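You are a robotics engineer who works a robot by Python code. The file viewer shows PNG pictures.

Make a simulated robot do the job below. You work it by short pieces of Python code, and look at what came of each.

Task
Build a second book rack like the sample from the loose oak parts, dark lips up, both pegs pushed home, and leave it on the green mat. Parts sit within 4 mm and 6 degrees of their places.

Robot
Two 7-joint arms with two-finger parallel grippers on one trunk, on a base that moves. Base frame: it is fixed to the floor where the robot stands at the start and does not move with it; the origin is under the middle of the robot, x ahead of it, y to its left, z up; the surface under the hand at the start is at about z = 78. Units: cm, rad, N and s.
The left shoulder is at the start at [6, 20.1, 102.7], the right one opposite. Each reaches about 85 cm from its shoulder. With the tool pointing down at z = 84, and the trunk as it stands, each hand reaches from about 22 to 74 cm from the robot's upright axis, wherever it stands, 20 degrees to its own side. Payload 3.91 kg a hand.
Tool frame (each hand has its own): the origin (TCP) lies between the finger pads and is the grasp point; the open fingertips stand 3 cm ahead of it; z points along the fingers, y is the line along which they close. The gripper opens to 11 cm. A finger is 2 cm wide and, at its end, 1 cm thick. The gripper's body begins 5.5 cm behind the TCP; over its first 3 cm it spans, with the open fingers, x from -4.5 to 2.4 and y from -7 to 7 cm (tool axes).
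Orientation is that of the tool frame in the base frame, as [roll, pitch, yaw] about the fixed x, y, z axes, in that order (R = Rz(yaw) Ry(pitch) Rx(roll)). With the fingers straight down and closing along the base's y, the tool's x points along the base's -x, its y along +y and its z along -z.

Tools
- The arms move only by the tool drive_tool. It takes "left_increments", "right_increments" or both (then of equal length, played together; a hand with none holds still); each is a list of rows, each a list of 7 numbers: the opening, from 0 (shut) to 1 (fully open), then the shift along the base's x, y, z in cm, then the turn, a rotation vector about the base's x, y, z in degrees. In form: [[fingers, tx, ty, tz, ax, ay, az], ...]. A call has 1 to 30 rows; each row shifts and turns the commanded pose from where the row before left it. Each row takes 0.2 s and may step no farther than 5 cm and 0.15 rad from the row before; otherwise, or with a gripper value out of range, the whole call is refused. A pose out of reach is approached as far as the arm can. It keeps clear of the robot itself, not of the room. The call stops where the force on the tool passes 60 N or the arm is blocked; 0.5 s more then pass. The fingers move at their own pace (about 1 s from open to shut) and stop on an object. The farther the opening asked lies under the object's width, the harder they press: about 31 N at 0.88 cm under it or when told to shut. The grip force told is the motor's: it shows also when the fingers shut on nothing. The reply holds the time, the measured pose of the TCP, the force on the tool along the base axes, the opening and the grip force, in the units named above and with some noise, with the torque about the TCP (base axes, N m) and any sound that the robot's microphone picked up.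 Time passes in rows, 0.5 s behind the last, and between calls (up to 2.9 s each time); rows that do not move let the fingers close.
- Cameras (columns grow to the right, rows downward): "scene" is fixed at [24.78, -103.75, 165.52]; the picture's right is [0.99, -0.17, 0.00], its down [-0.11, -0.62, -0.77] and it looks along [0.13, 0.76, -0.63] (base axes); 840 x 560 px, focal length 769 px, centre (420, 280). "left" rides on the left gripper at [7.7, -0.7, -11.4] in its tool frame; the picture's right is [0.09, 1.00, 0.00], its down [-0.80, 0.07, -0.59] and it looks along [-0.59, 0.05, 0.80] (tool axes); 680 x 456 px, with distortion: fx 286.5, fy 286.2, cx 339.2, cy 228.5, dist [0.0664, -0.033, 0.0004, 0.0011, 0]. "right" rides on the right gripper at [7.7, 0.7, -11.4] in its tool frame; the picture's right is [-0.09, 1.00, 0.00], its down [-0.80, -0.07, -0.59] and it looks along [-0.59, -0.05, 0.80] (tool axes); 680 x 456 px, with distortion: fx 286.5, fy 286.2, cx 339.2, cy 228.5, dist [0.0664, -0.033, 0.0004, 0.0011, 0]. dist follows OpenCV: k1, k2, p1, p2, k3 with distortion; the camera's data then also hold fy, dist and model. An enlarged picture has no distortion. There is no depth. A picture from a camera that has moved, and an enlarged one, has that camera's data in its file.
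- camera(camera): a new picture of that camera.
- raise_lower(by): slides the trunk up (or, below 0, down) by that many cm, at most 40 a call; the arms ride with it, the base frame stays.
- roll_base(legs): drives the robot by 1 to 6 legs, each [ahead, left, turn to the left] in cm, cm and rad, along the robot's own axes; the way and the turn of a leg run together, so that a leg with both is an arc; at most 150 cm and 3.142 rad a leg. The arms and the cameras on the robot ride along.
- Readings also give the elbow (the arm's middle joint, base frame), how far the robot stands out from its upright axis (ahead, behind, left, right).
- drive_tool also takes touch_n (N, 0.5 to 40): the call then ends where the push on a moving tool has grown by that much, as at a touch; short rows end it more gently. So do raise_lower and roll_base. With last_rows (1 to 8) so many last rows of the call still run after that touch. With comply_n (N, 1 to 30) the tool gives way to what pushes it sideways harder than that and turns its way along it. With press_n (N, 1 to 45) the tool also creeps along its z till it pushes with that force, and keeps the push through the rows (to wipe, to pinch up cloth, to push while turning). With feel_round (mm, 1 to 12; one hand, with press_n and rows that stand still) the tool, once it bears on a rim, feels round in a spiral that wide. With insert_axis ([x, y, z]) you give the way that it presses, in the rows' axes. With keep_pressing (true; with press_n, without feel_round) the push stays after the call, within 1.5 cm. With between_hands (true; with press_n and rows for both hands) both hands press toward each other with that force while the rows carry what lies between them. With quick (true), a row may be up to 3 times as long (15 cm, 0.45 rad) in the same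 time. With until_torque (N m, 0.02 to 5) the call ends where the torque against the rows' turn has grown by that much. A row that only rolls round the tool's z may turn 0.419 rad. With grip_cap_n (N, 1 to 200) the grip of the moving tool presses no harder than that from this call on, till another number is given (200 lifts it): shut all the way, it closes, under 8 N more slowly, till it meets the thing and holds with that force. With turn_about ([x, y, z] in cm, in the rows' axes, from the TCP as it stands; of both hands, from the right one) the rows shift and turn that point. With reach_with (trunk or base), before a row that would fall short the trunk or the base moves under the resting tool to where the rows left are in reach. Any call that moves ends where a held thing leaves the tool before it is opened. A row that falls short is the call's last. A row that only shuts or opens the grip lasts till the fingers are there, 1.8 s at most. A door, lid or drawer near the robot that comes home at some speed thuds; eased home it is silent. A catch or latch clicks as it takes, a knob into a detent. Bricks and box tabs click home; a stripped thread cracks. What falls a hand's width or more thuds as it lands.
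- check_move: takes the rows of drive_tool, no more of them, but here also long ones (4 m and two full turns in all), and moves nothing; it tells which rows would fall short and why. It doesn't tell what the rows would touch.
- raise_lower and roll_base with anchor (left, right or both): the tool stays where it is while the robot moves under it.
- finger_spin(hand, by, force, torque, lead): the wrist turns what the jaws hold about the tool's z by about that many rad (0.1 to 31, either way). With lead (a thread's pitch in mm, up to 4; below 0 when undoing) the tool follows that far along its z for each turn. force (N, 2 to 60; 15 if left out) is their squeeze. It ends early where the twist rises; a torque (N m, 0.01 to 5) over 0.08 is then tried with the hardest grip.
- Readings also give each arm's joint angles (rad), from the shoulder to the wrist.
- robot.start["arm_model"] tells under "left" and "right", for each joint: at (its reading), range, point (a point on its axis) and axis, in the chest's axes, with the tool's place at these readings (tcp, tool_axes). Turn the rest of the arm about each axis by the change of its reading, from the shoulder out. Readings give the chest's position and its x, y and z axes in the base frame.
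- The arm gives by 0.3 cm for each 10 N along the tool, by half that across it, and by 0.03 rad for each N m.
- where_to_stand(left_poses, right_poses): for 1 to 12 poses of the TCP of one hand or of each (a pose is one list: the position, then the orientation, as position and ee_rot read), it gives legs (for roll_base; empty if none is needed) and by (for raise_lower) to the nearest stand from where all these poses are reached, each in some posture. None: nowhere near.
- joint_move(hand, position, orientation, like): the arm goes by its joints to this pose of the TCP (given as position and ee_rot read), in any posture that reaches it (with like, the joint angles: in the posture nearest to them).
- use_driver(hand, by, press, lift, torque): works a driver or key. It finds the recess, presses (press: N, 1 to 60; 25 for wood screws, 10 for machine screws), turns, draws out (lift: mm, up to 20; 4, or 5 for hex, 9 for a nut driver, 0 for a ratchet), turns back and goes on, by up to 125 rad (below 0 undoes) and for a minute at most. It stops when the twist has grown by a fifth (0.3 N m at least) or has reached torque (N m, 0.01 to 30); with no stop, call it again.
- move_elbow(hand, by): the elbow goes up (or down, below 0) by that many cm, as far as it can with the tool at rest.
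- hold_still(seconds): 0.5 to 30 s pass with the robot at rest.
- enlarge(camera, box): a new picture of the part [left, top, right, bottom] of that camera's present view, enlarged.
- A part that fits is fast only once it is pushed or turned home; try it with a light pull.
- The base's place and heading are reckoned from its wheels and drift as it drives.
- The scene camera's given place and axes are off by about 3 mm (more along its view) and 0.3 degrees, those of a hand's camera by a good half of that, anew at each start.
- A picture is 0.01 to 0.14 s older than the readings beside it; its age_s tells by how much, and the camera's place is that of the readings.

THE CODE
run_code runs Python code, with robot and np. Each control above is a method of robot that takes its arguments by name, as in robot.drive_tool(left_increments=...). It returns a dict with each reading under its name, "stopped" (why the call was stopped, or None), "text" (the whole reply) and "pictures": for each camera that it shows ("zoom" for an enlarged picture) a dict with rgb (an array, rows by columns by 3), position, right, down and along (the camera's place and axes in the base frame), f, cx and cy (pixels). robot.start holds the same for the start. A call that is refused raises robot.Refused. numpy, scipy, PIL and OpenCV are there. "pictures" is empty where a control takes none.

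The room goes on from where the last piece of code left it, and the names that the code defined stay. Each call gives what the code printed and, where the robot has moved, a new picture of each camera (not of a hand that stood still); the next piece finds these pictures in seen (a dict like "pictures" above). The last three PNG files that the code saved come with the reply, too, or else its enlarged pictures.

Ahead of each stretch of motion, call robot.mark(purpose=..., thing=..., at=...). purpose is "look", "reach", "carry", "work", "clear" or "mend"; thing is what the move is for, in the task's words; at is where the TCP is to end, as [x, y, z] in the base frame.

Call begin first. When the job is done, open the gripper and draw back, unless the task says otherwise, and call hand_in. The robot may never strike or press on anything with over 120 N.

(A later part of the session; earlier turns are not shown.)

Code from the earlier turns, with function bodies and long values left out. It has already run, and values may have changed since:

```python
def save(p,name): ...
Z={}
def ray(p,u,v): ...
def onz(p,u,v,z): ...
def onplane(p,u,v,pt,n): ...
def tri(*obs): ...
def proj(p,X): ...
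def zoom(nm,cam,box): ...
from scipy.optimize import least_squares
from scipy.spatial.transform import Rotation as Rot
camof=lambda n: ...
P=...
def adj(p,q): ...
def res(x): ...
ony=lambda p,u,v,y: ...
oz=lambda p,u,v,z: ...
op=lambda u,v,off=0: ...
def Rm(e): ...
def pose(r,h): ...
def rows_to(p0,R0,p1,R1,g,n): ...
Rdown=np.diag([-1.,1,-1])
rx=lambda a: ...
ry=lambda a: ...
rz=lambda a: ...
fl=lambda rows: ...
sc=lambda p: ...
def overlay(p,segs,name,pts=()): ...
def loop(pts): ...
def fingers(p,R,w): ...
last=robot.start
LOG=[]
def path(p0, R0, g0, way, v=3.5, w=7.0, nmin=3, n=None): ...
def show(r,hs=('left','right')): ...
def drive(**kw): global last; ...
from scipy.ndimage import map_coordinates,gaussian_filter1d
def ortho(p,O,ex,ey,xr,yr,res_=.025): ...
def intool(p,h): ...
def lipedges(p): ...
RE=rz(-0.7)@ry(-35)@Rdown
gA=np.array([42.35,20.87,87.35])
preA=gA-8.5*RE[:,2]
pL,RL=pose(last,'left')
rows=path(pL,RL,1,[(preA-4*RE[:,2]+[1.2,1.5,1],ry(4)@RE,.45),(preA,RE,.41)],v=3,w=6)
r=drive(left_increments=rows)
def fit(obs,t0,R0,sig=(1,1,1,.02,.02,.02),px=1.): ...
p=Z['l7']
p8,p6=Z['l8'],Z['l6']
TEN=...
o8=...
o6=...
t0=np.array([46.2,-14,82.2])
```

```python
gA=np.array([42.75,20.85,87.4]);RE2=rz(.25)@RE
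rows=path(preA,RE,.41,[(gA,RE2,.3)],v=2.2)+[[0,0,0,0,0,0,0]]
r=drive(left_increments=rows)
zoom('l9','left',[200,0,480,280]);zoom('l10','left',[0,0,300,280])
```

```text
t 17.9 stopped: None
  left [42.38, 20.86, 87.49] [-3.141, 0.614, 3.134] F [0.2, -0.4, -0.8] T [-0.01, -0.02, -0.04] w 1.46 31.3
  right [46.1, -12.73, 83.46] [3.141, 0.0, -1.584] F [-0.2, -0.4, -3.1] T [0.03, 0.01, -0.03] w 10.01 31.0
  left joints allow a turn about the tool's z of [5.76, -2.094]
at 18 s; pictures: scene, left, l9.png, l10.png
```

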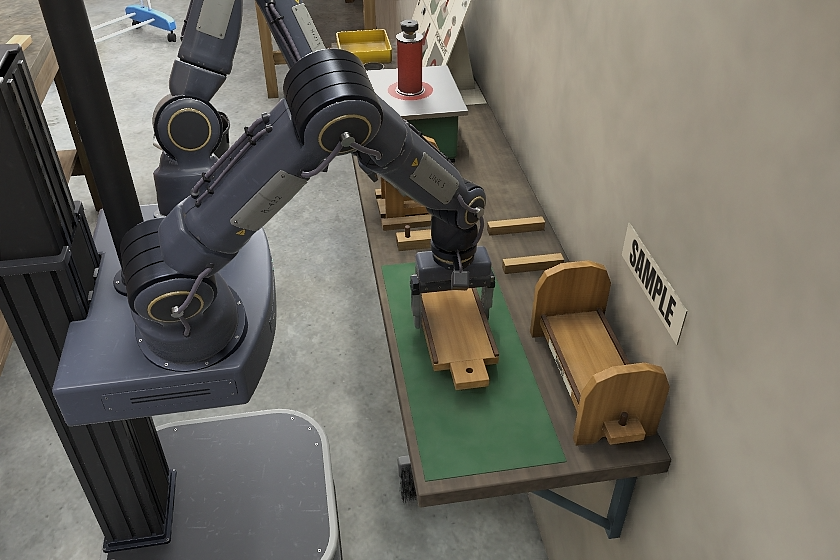

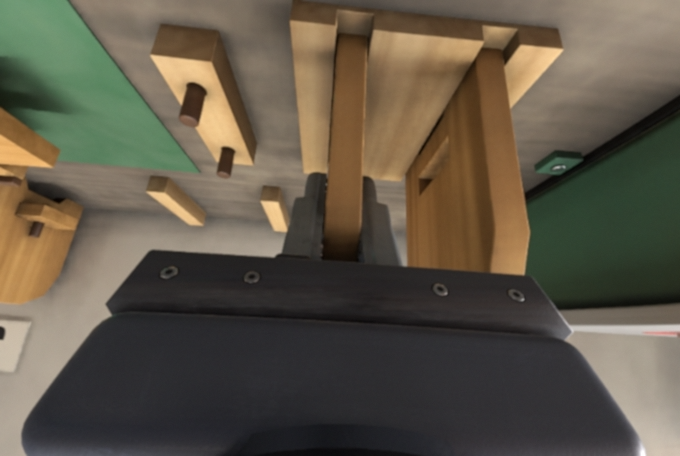

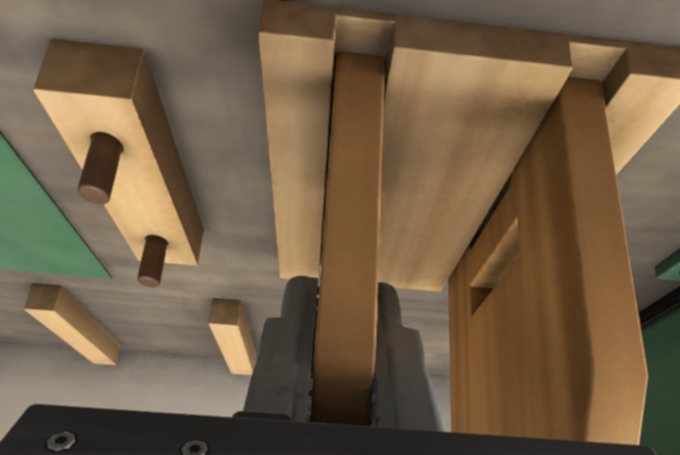

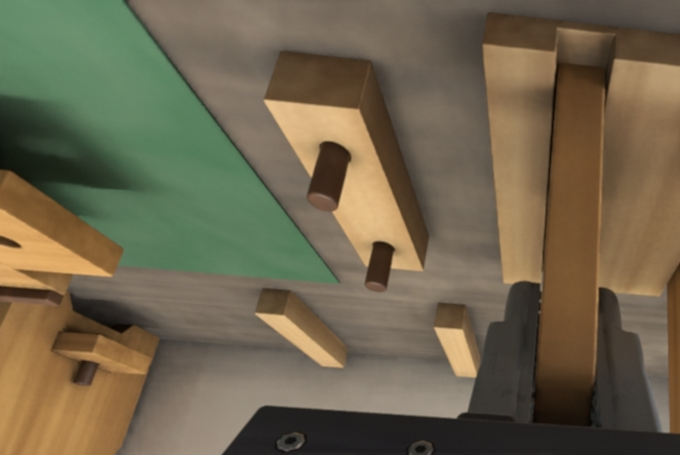

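```python
gAread=last
def add(n,dct):
    for k,(u,v) in dct.items(): P.setdefault(k,[]).append((n,u,v))
add('l9',{'pb--':(34,89),'pb-+':(133,98),'pb++':(198,265),'pb--b':(51,39),'pb-+b':(143,49),'peg1':(93,194),'peg2':(149,282),'st--':(259,32),'st-+':(333,39),'st+-':(280,278),'matFL':(110,277),'Af-':(336,53),'Af+':(385,57),'Bf-':(567,78),'Bf+':(602,82),'mBb-':(517,219),'mBt-':(520,255),'mBb+':(470,285),'mBt+':(471,316),'mid++':(441,291),'mid--':(393,46),'mid-+':(573,66),'Bsh-':(594,371),'Bsh+':(648,373)})
add('l7',{'pb--':(133,74),'pb-+':(197,80),'pb++':(230,215),'pb--b':(141,42),'pb-+b':(204,47),'peg1':(169,147),'peg2':(196,223),'st--':(286,35),'st-+':(334,39),'st+-':(293,229),'matFL':(155,234),'Af-':(335,49),'Af+':(369,52),'Bf-':(490,64),'Bf+':(519,67),'mBb-':(466,167),'mBt-':(467,191),'mBb+':(439,225),'mBt+':(440,247),'mid++':(421,238),'mid--':(373,43),'mid-+':(493,55),'A--':(318,310),'A-+':(355,313),'B--':(491,323),'B-+':(526,326)})
add('l1',{'mid--':(245,75),'mid-+':(461,98),'Af-':(181,111),'Af+':(241,116),'Bf-':(463,141),'Bf+':(522,147)})
add('r6',{'mAb-':(468,370),'mAt-':(507,409),'pb+-':(293,101),'pb++':(260,200),'pb+-b':(254,70),'st--':(599,267),'st-+':(562,319),'peg2':(406,188),'peg1':(662,168),'pb--b':(626,41)})
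add('h',{'mAb-':(310,186),'mAt-':(309,128),'pb--b':(269,529),'mid--':(124,234),'mid-+':(99,116)})
add('g',{'Bsh-':(77,325),'Bsh+':(68,294)})
add('r5',{'matFL':(531,158)})
def BA(P):
    names=[k for k in P if len({tuple(Z[n]['position']) for n,_,_ in P[k]})>1]
    used=sorted({n for k in names for n,_,_ in P[k]});views=sorted({tuple(Z[n]['position']) for n in used});vi={n:views.index(tuple(Z[n]['position'])) for n in used};nv=len(views)
    X0=np.array([tri(*[(Z[n],u,v) for n,u,v in P[k]])[0] for k in names])
    def res(x):
        q=x[:6*nv].reshape(nv,6);X=x[6*nv:].reshape(-1,3);cams={n:adj(Z[n],q[vi[n]]) for n in used};r=[]
        for k,Xk in zip(names,X):
            for n,u,v in P[k]: r+=list((proj(cams[n],Xk)-[u+.5,v+.5])/1.0)
        for j in range(nv):
            sc_=views[j][1]<-100;r+=list(q[j,:3]/(.3 if sc_ else .2))+list(q[j,3:]/np.radians(.25))
        D=dict(zip(names,X))
        r+=[(D['holeL'][2]-D['holeR'][2])/.03,(D['tLfar'][2]-D['tRnear'][2])/.03,(D['st+-b'][2]-D['smpFoot'][2])/.05,(D['st--'][2]-D['st+-'][2])/.02,(D['pb--'][2]-D['pb+-'][2])/.02,(np.linalg.norm(D['st--']-D['st+-'])-13.97)/.02]
        return np.array(r)
    s=least_squares(res,np.r_[np.zeros(6*nv),X0.ravel()],loss='soft_l1');q=s.x[:6*nv].reshape(nv,6)
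    print('rms',np.sqrt(np.mean(s.fun**2)),np.abs(s.fun).max())
    for j in range(nv):print(np.array(views[j]),q[j,:3],np.degrees(q[j,3:]))
    return dict(zip(names,s.x[6*nv:].reshape(-1,3))),{views[j]:q[j] for j in range(nv)}
D,Q=BA(P)
for k in D:
    if k[0] in'ABmp' or k[:2]=='st':print(k,D[k])
cq=lambda n:adj(Z[n],Q[tuple(Z[n]['position'])])
```

```text
rms 0.6711535489594586 6.113965211487198
[24.5  20.32 99.46] [-0.15  0.06 -0.15] [-0.16 -0.03 -0.05]
[  24.78 -103.75  165.52] [0.28 0.02 0.02] [-0.06  0.06 -0.29]
[29.71 20.19 92.38] [-0.24  0.    0.05] [-0.07  0.02 -0.02]
[ 33.44  27.32 120.4 ] [-0.06 -0.02  0.29] [-0.1   0.01 -0.  ]
[ 42.96  -8.84 116.16] [ 0.06  0.07 -0.15] [-0.02 -0.1  -0.17]
[63.23  1.65 98.39] [ 0.44 -0.13  0.01] [-0.02 -0.12  0.03]
matFL [57.38  6.61 78.04]
peg1 [43.24 12.33 82.26]
peg2 [49.27 12.27 82.3 ]
pb-- [41.27 10.88 80.09]
pb+- [51.23 10.77 80.08]
pb++ [51.27 13.74 80.1 ]
pb-+ [41.29 13.85 80.07]
pb+-b [51.24 10.72 78.  ]
st-- [39.35 17.88 79.29]
st-+ [39.36 20.02 79.29]
st+- [53.32 17.73 79.3 ]
st++ [53.36 19.91 79.24]
st+-b [53.34 17.8  77.91]
mAb+ [48.9  19.9  81.38]
mAt+ [48.92 20.08 82.86]
A-- [41.55 20.11 91.13]
A-+ [41.54 21.53 91.11]
A+- [51.15 19.98 91.13]
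A++ [51.18 21.44 91.14]
Ash [52.3  19.9  88.45]
B-- [41.66 27.12 91.12]
B-+ [41.66 28.56 91.1 ]
B+- [51.26 27.   91.11]
B++ [51.27 28.47 91.1 ]
pb--b [41.26 10.86 78.  ]
pb-+b [41.14 13.88 78.18]
Af- [40.43 20.05 78.45]
Af+ [40.4  21.58 78.47]
Bf- [40.45 27.24 78.52]
Bf+ [40.49 28.62 78.47]
mBb- [44.03 27.16 81.23]
mBt- [43.91 27.12 82.84]
mBb+ [48.78 26.96 81.43]
mBt+ [48.77 26.97 83.  ]
mid++ [53.01 26.78 79.53]
mid-- [39.37 21.72 79.27]
mid-+ [39.42 26.99 79.31]
Bsh- [40.45 27.14 88.35]
Bsh+ [40.45 28.55 88.29]
mAb- [43.76 20.04 81.28]
mAt- [43.77 20.09 82.92]
at 18 s; pictures: none, as the robot has not moved
```

```python
def camR(p): 
    M=np.array([p['right'],p['down'],p['along']]).T;U,_,Vt=np.linalg.svd(M);return U@Vt
c9=cq('l9');mA_c=camR(c9).T@(np.array([46.35,20.75,82.10])-c9['position']);RA_c=camR(c9).T@rz(-.6)
s0=np.array([42.6,20.85,87.45])
way=[(s0+[0,0,2],RE2,0),(s0+[0.05,-2.5,5.2],RE2,0),(s0+[.15,-8.5,6.0],RE2,0),(s0+[.3,-14,4.6],RE,0),(s0+[.35,-17,1.2],RE,0),(s0+[.35,-18,.1],RE,0)]
rows=path(s0,RE2,0,way,v=2.0)
print(len(rows),robot.check_move(left_increments=rows+[[0,0,-5.6,0,0,0,0]])['text'])
robot.mark(purpose='carry',thing='first oak end panel',at=[42.95,2.85,87.55])
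r=drive(left_increments=rows);print(r['left_joint angles'],r['chest position'])
zoom('l11','left',[200,0,480,280]);zoom('l12','left',[180,50,360,190])
```

```text
14 every row is in reach
t 21.1 stopped: None
  left [43.03, 2.64, 87.74] [3.141, 0.609, 3.126] F [1.6, -0.1, -2.2] T [0.02, 0.06, -0.02] w 1.46 30.8
  right [46.11, -12.78, 83.45] [3.141, 0.0, -1.584] F [-0.5, 0.3, -2.5] T [0.04, -0.03, 0.0] w 10.01 30.6
  left joints allow a turn about the tool's z of [6.283, -0.873]
[-0.36, 0.717, 0.276, 2.169, -1.782, 0.756, 2.082] [0.2, -0.09, 102.58]
at 21 s; pictures: scene, left, l11.png, l12.png
```

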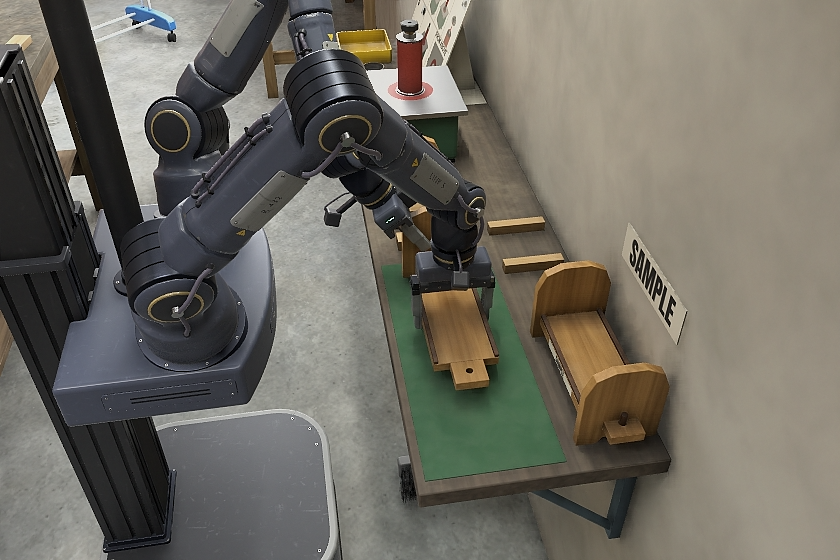

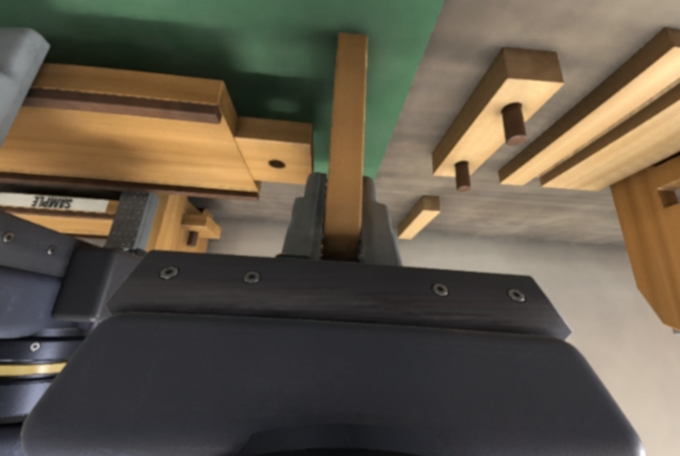

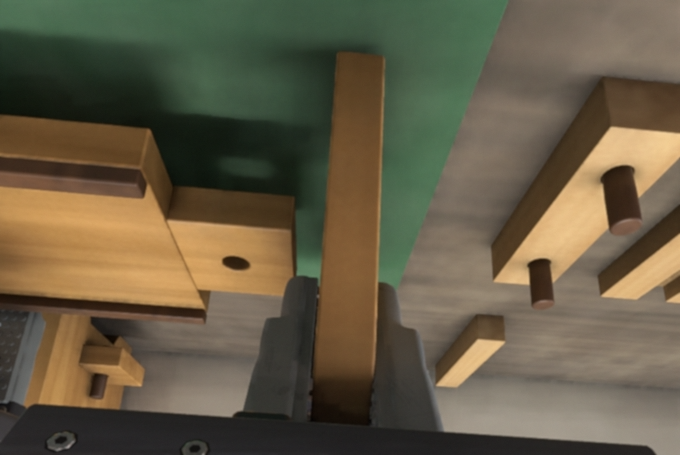

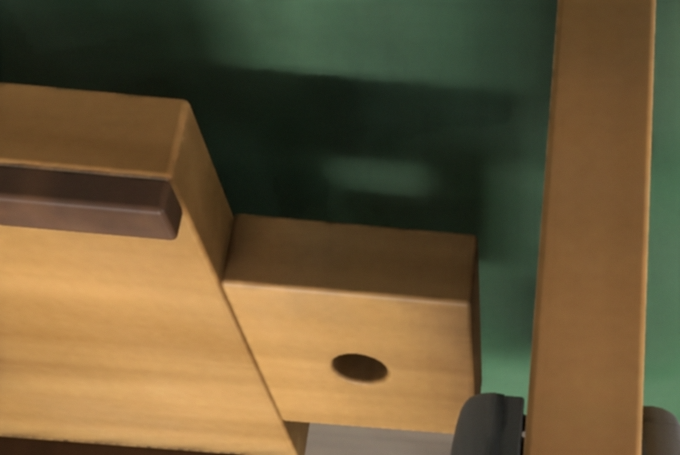

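```python
p11,p12=Z['l11'],Z['l12']
p13=zoom('l13','left',[0,10,330,230]);p14=zoom('l14','left',[410,15,680,230]);zoom('s11','scene',[385,195,475,285])
TEN.update({'snt':(-5,10.5,.7),'sfb':(5,10.5,-.7)})
o12=[(p12,TEN[k],u,v) for k,u,v in[('rn',222,282),('en',473,301),('rf',283,421),('enb',477,235),('rnb',235,213),('h',359.5,367),('snb',188,99),('snt',170,177),('ln',164,210)]]+[(p11,TEN['lf'],205,323)]
tS,RSh=fit(o12,t0,rz(-.7),sig=(1,1,1,.005,.005,.005),px=1.5)
mA=p12['position']+camR(p12)@mA_c;RAw=camR(p12)@RA_c
print('mortise',mA,np.degrees(Rot.from_matrix(RAw).as_rotvec()),'tenon tip',tS+RSh@[0,14.8,0],np.degrees(Rot.from_matrix(RSh).as_rotvec()))
print('tip in end frame',RAw.T@(tS+RSh@[0,14.8,0]-mA))
def shelfsegs(t,R):
    S=[]
    for z in(-.7,.7):
        S+=loop([t+R@np.array([x,y,z]) for x,y in[(-5,10.5),(-2.5,10.5),(-2.5,14.8),(2.5,14.8),(2.5,10.5),(5,10.5),(5,-10.5),(2.5,-10.5),(2.5,-14.8),(-2.5,-14.8),(-2.5,-10.5),(-5,-10.5)]])
    for s_ in(1,-1):S+=loop([t+R@np.array([x*s_,y,1.3]) for x,y in[(5,10.5),(4.4,10.5),(4.4,-10.5),(5,-10.5)]])
    return S
overlay(p13,shelfsegs(tS,RSh),'o1.png')
```

```text
fit [ 46.6  -14.04  82.27] drot [-0.05  0.13  0.22] res [-2.5 -0.9 -1.   0.8 -0.5 -1.   1.4 -0.6 -2.3  0.4  1.1  0.7  0.7  1.3
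  1.9 -1.1  0.3 -0.2  1.2  1.4]
mortise [46.96  2.55 82.29] [ 0.11  0.21 -0.89] tenon tip [46.72  0.76 82.25] [-0.05  0.13 -0.48]
tip in end frame [-0.21 -1.79 -0.03]
at 21 s; pictures: l14.png, s11.png, o1.png
```

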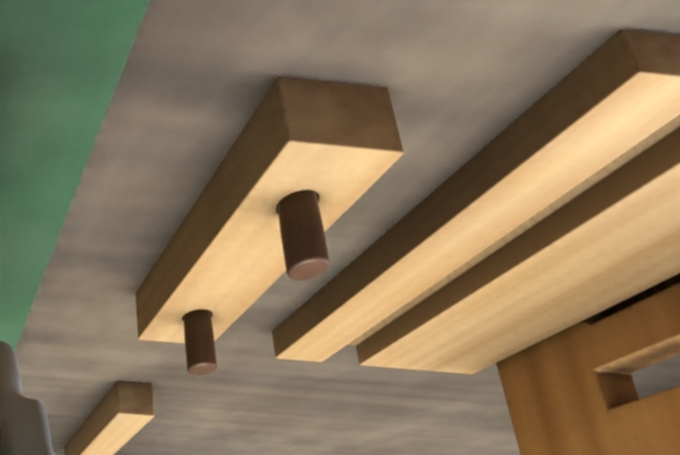

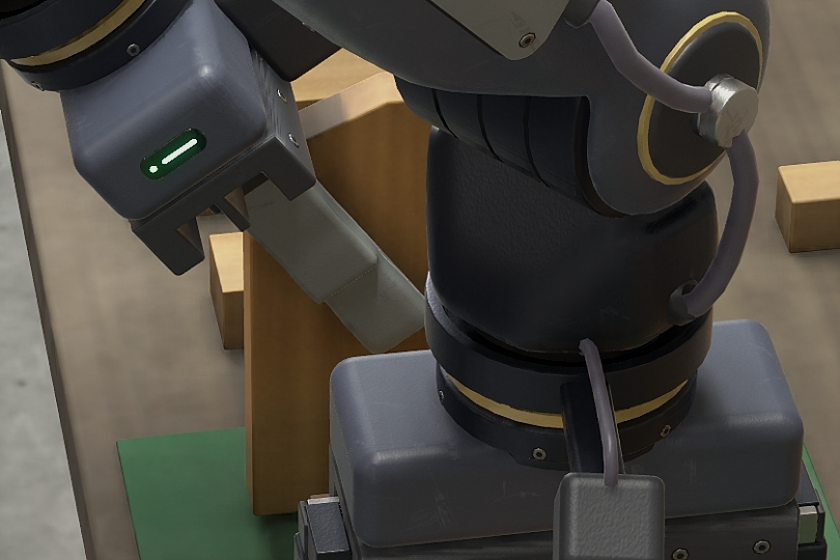

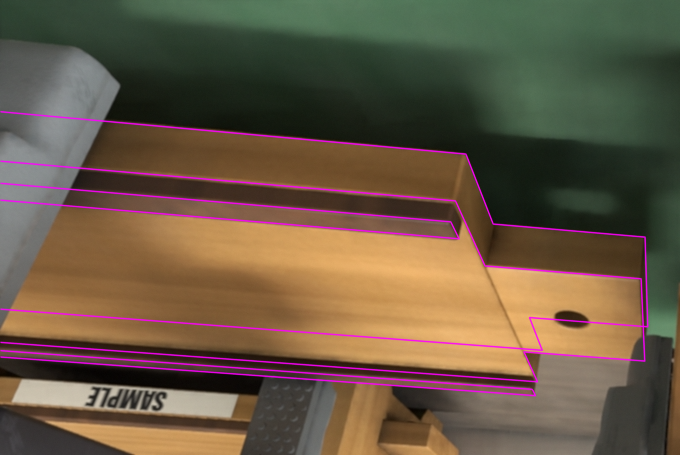

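```python
s10=zoom('s10b','scene',[400,270,520,400]);cs=cq('s10b');c11=cq('s11')
os_=[(cs,(-2.5,-14.8,.7),402,490),(cs,(2.5,-14.8,.7),549,473),(cs,(-2.5,-14.8,-.7),403,518),(cs,(2.5,-14.8,-.7),546,501),(cs,(-2.5,-10.5,.7),380,401),(cs,(2.5,-10.5,.7),520,385),(cs,(0,-12.55,.7),462.5,434),(cs,(-5,-10.5,-.7),308,437),(cs,(5,-10.5,-.7),586,404),(cs,(-5,-10.5,1.3),309,396),(cs,(5,-10.5,1.3),590,363)]
tS2,RS2=fit(os_,np.array([46.5,-14,82.25]),rz(-.6),sig=(1,1,.05,.003,.005,.003))
print('tip',tS2+RS2@[0,14.8,0])
print('end foot',ony(c11,254,515,1.85),ony(c11,254,300,1.85),ony(c11,245,300,3.35),ony(c11,393,72,3.3))
```

```text
fit [ 46.36 -13.99  82.25] drot [-0.03  0.16 -0.08] res [ 1.9  0.3 -0.7 -0.2 -0.4  0.7 -0.2  0.1 -0.7 -0.6 -0.4 -1.2 -0.3  0.1
 -0.  -0.   0.6 -0.2 -0.3  0.5  0.4  0.4]
tip [46.53  0.8  82.24]
end foot [40.72  1.85 78.77] [40.84  1.85 86.44] [40.81  3.35 85.35] [45.    3.3  92.56]
at 21 s; pictures: s10b.png
```

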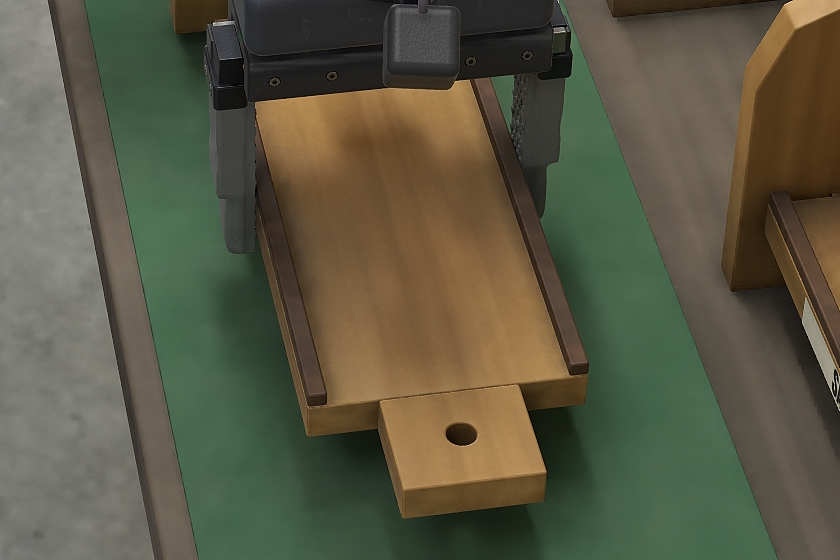

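```python
rows=[[0,-.26,-.25,-.04,0,-.4,.2],[0,0,-.25,0,0,0,0]]+[[0,-.003,-.25,0,0,0,0]]*4+[[0,-.006,-.5,0,0,0,0]]*7+[[0,-.002,-.15,0,0,0,0]]*5
robot.mark(purpose='work',thing='first oak end panel onto the shelf tenon',at=[42.7,-2.7,87.65])
r=drive(left_increments=rows,touch_n=5)
zoom('l15','left',[230,20,470,200])
```

```text
t 25.0 stopped: None
  left [42.54, -2.84, 87.61] [3.135, 0.615, 3.131] F [-0.1, 3.9, -2.2] T [0.14, 0.01, 0.13] w 1.46 31.2
  right [46.18, -12.81, 83.52] [3.139, -0.001, -1.581] F [-1.1, -2.9, -2.1] T [0.07, 0.0, 0.06] w 10.01 31.1
  left joints allow a turn about the tool's z of [5.061, -0.873]
at 25 s; pictures: scene, left, l15.png
```

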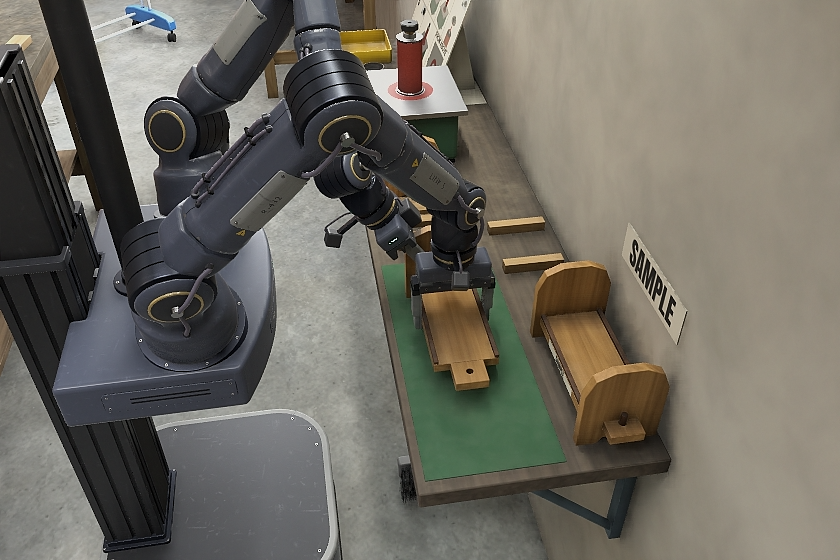

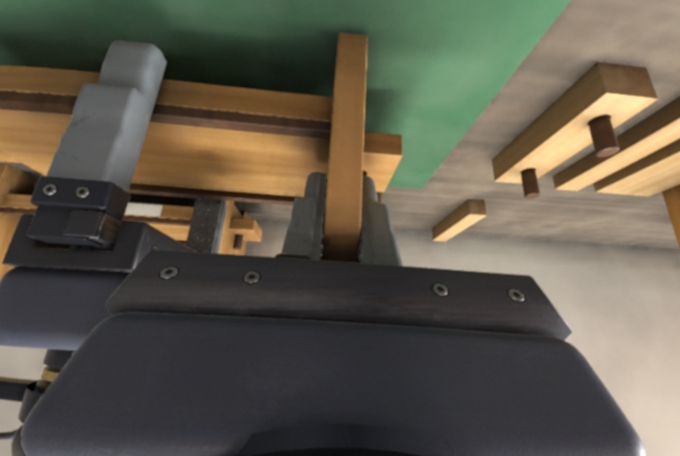

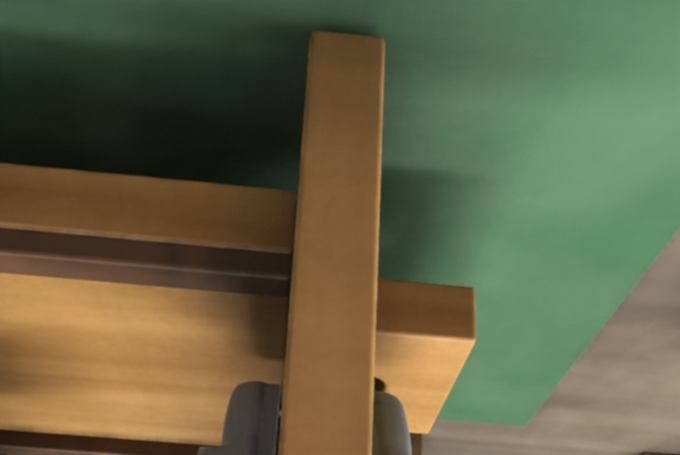

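```python
robot.mark(purpose='carry',thing='shelf with first end panel onto the green mat',at=[42.6,-2.8,87.1])
r=drive(left_increments=[[0,0,0,-.12,0,0,0]]*4+[[0]*7]*2,right_increments=[[0,0,0,-.145,0,0,0]]*4+[[0]*7]*2,touch_n=5)
zoom('l16','left',[290,10,410,90]);zoom('s12','scene',[385,270,445,310])
```

```text
t 26.3 stopped: None
  left [42.76, -2.99, 87.3] [3.131, 0.613, 3.127] F [1.0, 3.0, 1.8] T [0.18, 0.14, 0.12] w 1.46 30.9
  right [46.18, -13.08, 83.09] [-3.141, 0.007, -1.584] F [-0.3, -4.5, 0.6] T [0.31, 0.0, 0.03] w 10.01 30.9
  left_mean force [0.81, 3.62, 2.04]
  right_mean force [-0.1, -3.94, 0.22]
  left joints allow a turn about the tool's z of [5.061, -0.873]
  right joints allow a turn about the tool's z of [5.061, -2.443]
at 26 s; pictures: scene, right, left, l16.png, s12.png
```

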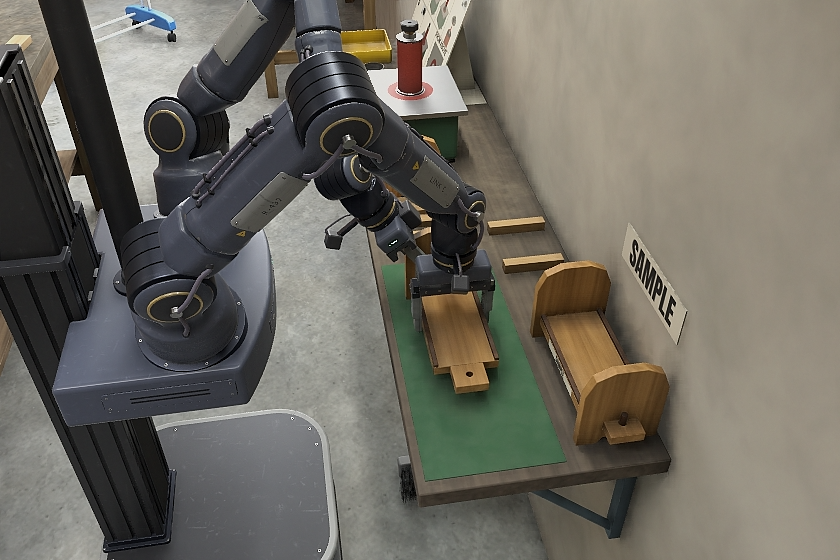

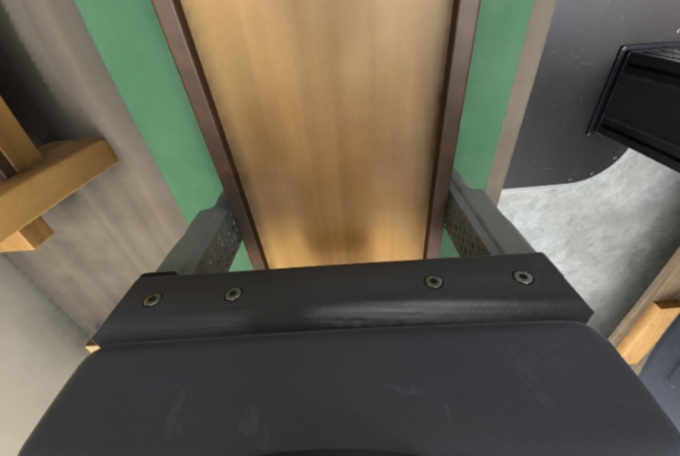

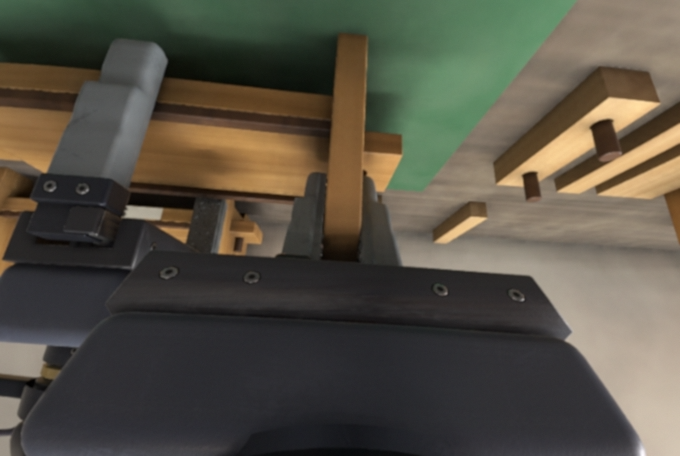

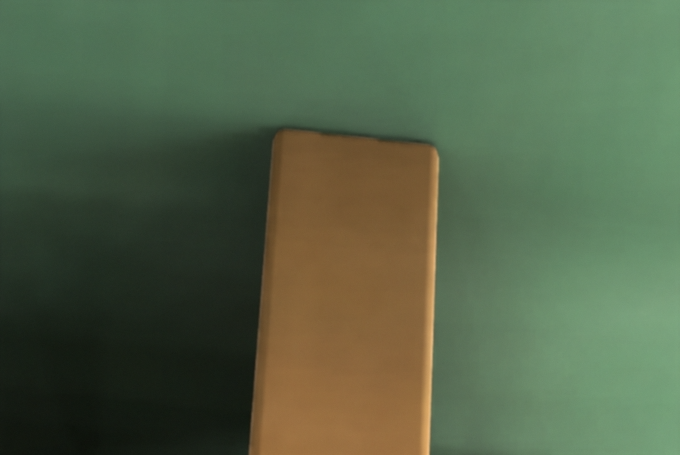

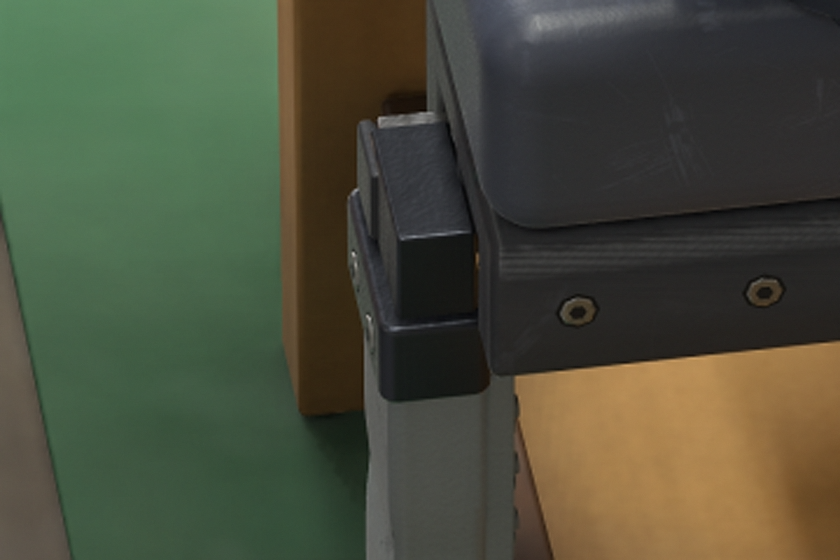

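```python
pL,RL=pose(last,'left')
TH=13
RP=ry(-TH)@Rdown
pegT=np.array([-.823,0,1.676])
gP1=np.array([43.3,12.33,82.28])-RP@pegT;preP1=gP1+[0,0,2.7]
back=pL+[-5.6,0,4.2]
rows1=[[.33,0,0,0,0,0,0]]+path(pL,RL,.33,[(back,RL,.33)],v=2.5)
rows2=path(back,RL,.33,[(back+[.3,5,.3],ry(-29)@Rdown,.33),(preP1+[-.7,-1,2.2],ry(-15)@Rdown,.3),(preP1,RP,.3)],v=3,w=6)
print(robot.check_move(left_increments=rows1+rows2)['text'])
robot.mark(purpose='clear',thing='first oak end panel',at=list(map(float,back)))
r=drive(left_increments=rows1)
robot.mark(purpose='reach',thing='first peg',at=list(map(float,gP1)))
r=drive(left_increments=rows2);print(r['left_joint angles'],preP1)
zoom('l17','left',[270,100,420,220]);zoom('l18','left',[0,40,270,260]);zoom('s13','scene',[375,195,450,255])
```

```text
every row is in reach
t 28.3 stopped: None
  left [36.99, -2.98, 91.22] [3.141, 0.619, 3.132] F [-0.7, -0.4, -0.2] T [-0.02, 0.01, 0.0] w 3.67 0.1
  right [46.0, -13.01, 83.07] [3.142, 0.011, -1.582] F [-0.3, -3.1, 0.0] T [0.35, -0.03, 0.01] w 10.01 30.9
  left joints allow a turn about the tool's z of [5.061, -0.873]
t 30.6 stopped: None
  left [41.8, 12.37, 86.28] [-3.136, 0.231, -3.14] F [-0.6, -0.4, -0.2] T [0.01, -0.02, -0.01] w 3.37 0.1
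  right [46.0, -12.97, 83.09] [3.142, 0.011, -1.582] F [-1.0, -1.9, 0.3] T [0.31, -0.03, 0.02] w 10.01 30.6
  left joints allow a turn about the tool's z of [4.363, -3.84]
[0.014, 0.583, 0.342, 2.11, -1.121, 0.646, 1.203] [42.12 12.33 86.43]
at 31 s; pictures: scene, left, l17.png, l18.png, s13.png
```

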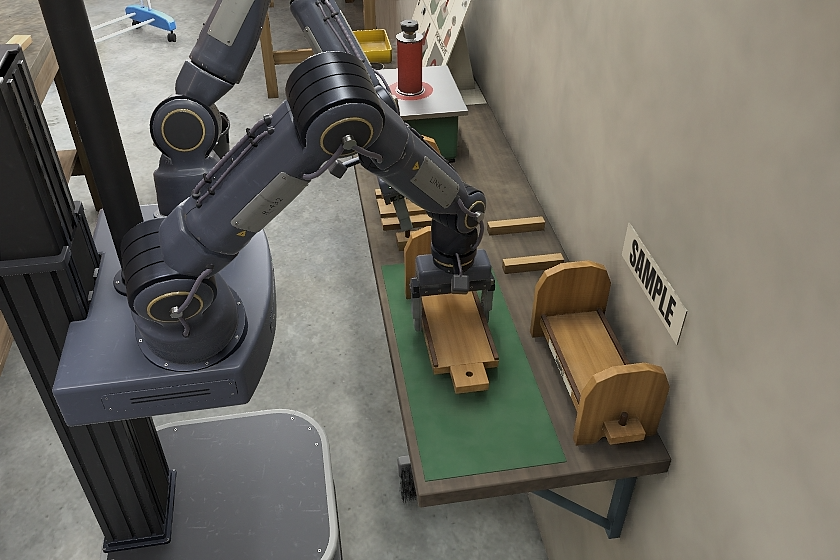

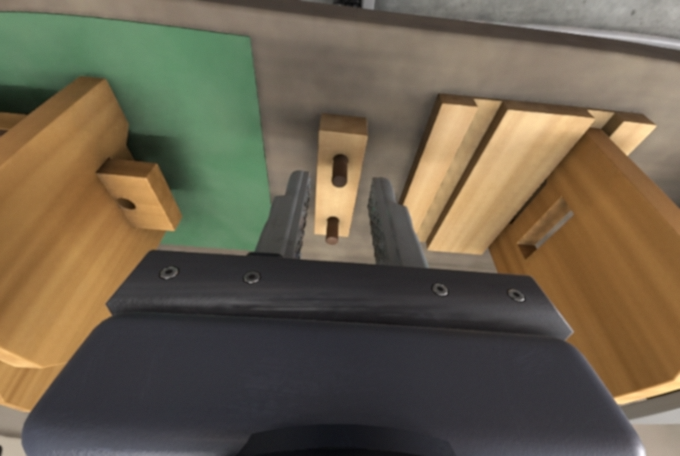

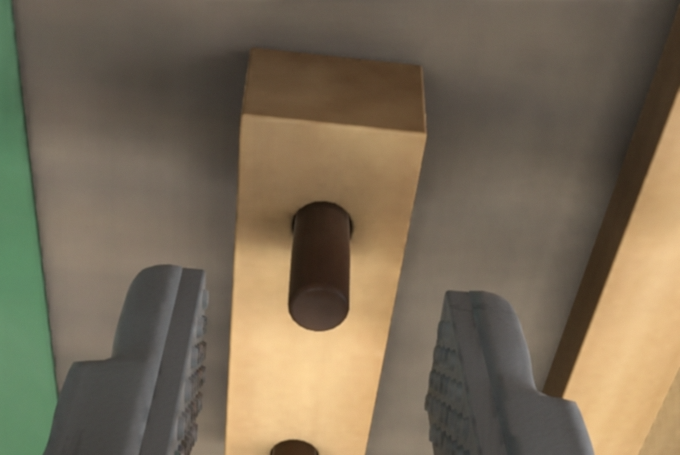

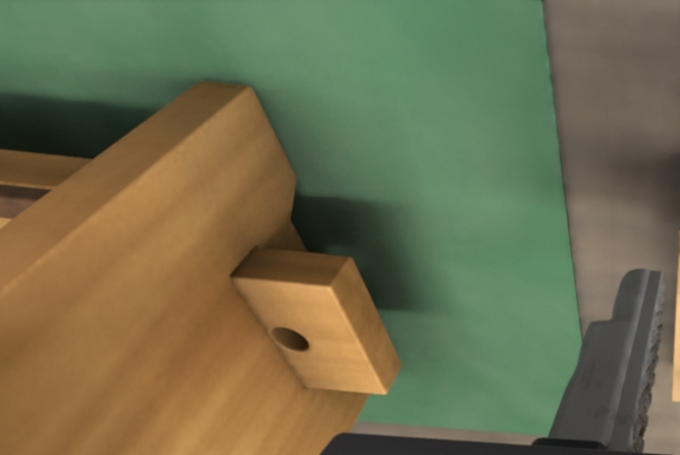

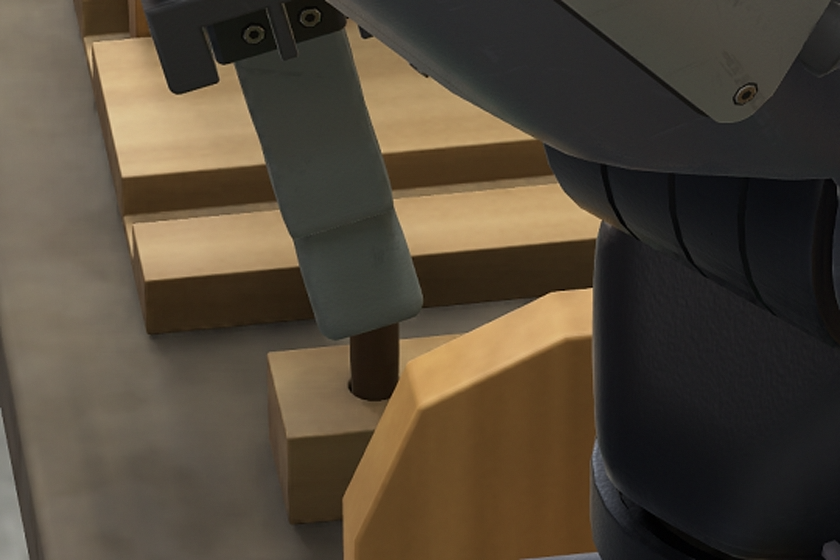

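```python
p17=Z['l17'];c13=cq('s13')
o=[(p17,D['pb--'],241,113),(p17,D['pb-+'],427,132),(p17,D['pb--b']*[1,1,0]+[0,0,77.95],252,47),(p17,D['pb-+']*[1,1,0]+[0,0,77.95],422,65),(p17,D['peg1'],318.5,308),(p17,D['peg1']*[1,1,0]+[0,0,80.08],322.5,224)]
o=[(a_,X-D['peg1'],u,v) for a_,X,u,v in o]
tp,_=fit(o,D['peg1'],np.eye(3),sig=(1,1,1,.003,.003,.003))
def toolpose(p,h):
    it=intool(p,h);R=camR(p)@camR(it).T;return p['position']-R@it['position'],R
pt,Rt=toolpose(p17,'left');print('tcp by cam',pt,'peg in tool',Rt.T@(tp-pt),'shift',tp-Rt@pegT-pt)
print('finger by scene',[ony(c13,u,v,10.25) for u,v in[(426,312),(322,343),(394,207),(293,237)]],'peg',ony(c13,374.5,370,12.33))
overlay(p17,fingers(pt,Rt,3.35),'o1.png')
o=[(Z['l18'],TEN[k],u,v) for k,u,v in[('en',328,287),('ef',386,395),('enb',352,256),('efb',401,364),('h',290,339)]]
tS,RSh=fit(o,np.array([46.5,-14.2,81.85]),rz(-.7),sig=(1,1,.1,.005,.003,.005));print('hole',tS+RSh@TEN['h'])
zt=(tS+RSh@TEN['h'])[2]
print('face',oz(Z['l18'],232,277,zt),oz(Z['l18'],305,387,zt),oz(Z['l18'],251,86,78.2))
```

```text
fit [43.33 12.37 82.03] drot [ 0.09 -0.02 -0.01] res [ 1.4  1.2  0.2  0.1 -1.8 -0.5  0.7 -0.3 -0.  -1.  -0.6  0.5]
tcp by cam [41.85 12.35 86.3 ] peg in tool [-0.45  0.04  4.49] shift [ 0.29  0.03 -2.83]
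finger by scene [array([43.96, 10.25, 83.29]), array([41.88, 10.25, 82.8 ]), array([43.35, 10.25, 85.87]), array([41.35, 10.25, 85.4 ])] peg [43.25 12.33 80.49]
 fit [ 46.35 -13.91  81.73] drot [-0.07  0.08 -0.01] res [ 1.9 -1.2  0.5 -0.3 -1.5  0.1  0.3  1.6 -1.3  0.4]
hole [46.51 -1.36 82.42]
face [44.02 -1.82 82.42] [48.94 -1.9  82.42] [40.42 -1.69 78.2 ]
at 31 s; pictures: o1.png
```

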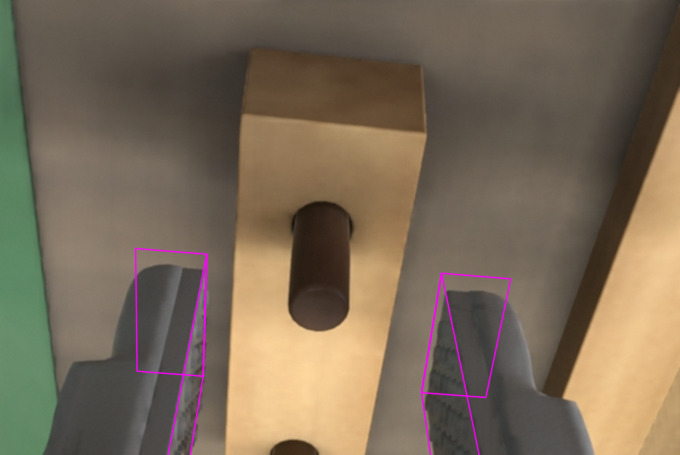

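```python
print(oz(p17,318.5,308,82.28))
rows=[[.25,-.07,0,-.5,0,0,0],[.22,-.06,.02,-.9,0,0,0],[.2,0,0,-.8,0,0,0],[.2,0,0,-.32,0,0,0],[0]*7]
r=drive(left_increments=rows)
zoom('l19','left',[280,130,400,230]);zoom('s14','scene',[375,195,450,255])
```

```text
[43.14 12.36 82.28]
t 32.6 stopped: None
  left [41.87, 12.44, 83.75] [-3.135, 0.23, -3.14] F [0.6, -1.2, -0.3] T [-0.05, 0.0, 0.02] w 0.88 31.1
  right [46.0, -12.98, 83.08] [3.142, 0.009, -1.582] F [1.2, -1.3, 0.6] T [0.37, -0.01, 0.0] w 10.01 31.0
  left joints allow a turn about the tool's z of [4.363, -3.84]
at 33 s; pictures: scene, left, l19.png, s14.png
```

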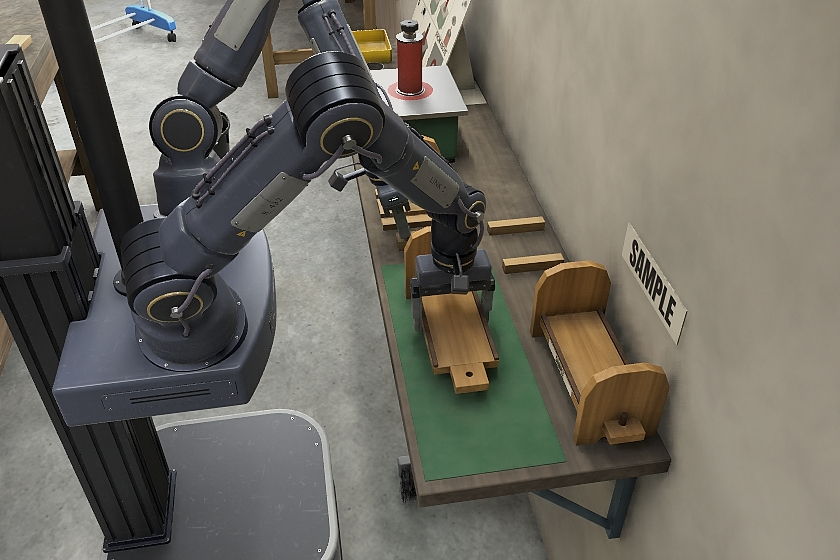

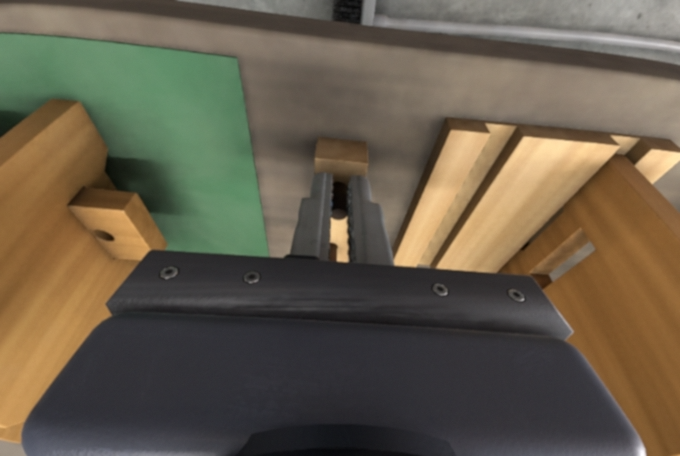

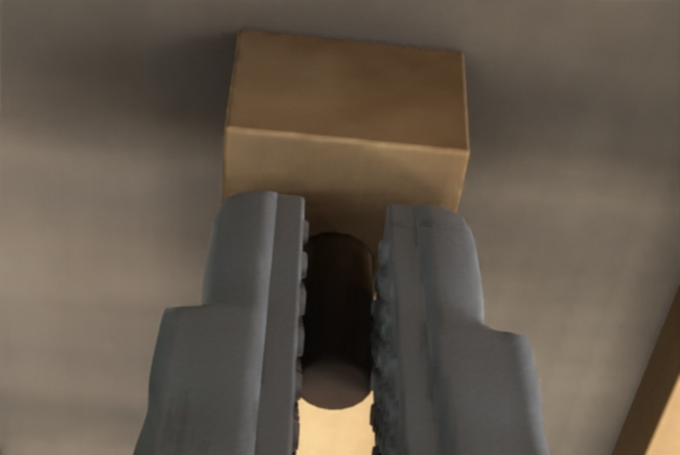

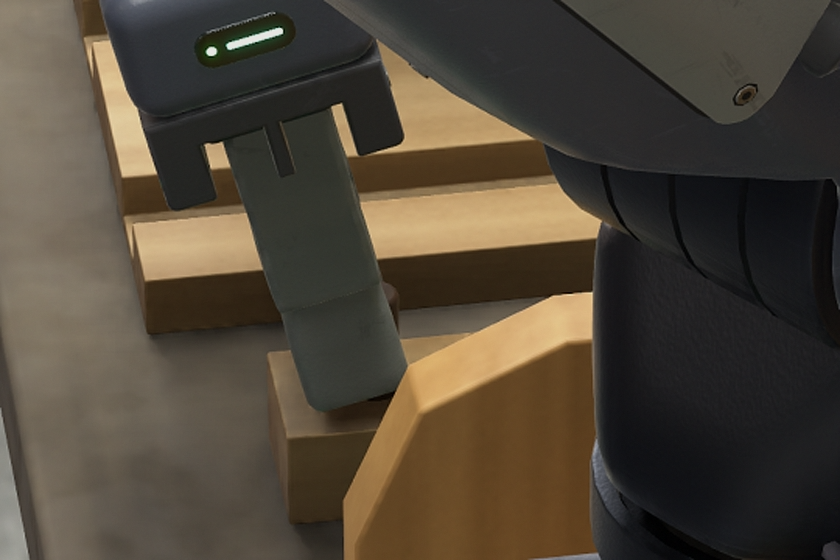

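```python
pL,RL=pose(last,'left');RPg=RL.copy()
top0=pL+RL@pegT
def pegway(top,yaw,R0): 
    R=rz(yaw)@R0;return (np.array(top)-R@pegT,R,0)
way=[pegway(top0+[0,0,2.6],0,RL),pegway(top0+[.3,-1,5.2],-8,RL),pegway([45.8,3.0,88.6],-75,RL),pegway([46.3,.6,88.1],-90.7,RL),pegway([46.3,-.7,87.4],-90.7,RL)]
rows=path(pL,RL,0,way,v=1.6,w=7.5)
print(len(rows),robot.check_move(left_increments=rows+[[0,0,-.8,-3.2,0,0,0]])['text'])
```

```text
18 every row is in reach
at 33 s; pictures: scene
```

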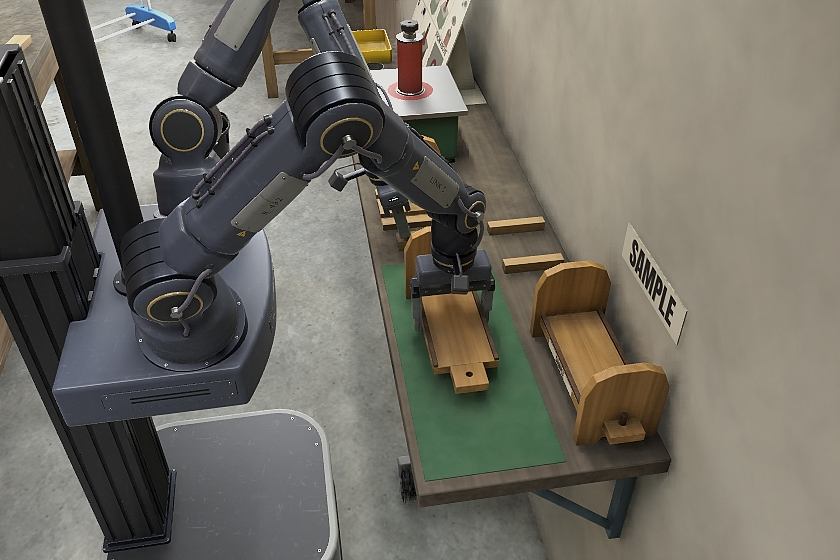

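```python
robot.mark(purpose='carry',thing='first peg',at=list(map(float,way[-1][0])))
r=drive(left_increments=rows);print(r['left_joint angles'],way[-1][0])
zoom('l20','left',[280,130,400,230]);zoom('l21','left',[220,70,460,230]);zoom('s15','scene',[385,180,505,260])
```

```text
t 36.6 stopped: None
  left [46.34, 0.38, 88.8] [-3.135, 0.231, 1.562] F [-0.5, 0.3, 0.8] T [-0.02, 0.0, 0.02] w 0.88 30.7
  right [46.0, -12.98, 83.07] [3.142, 0.009, -1.582] F [0.0, -2.3, 0.5] T [0.35, -0.05, 0.02] w 10.01 31.3
  left joints allow a turn about the tool's z of [2.618, -5.061]
[0.175, 0.949, 0.836, 1.682, -0.929, 1.025, -0.529] [46.32  0.48 88.84]
at 37 s; pictures: scene, left, l20.png, l21.png, s15.png
```

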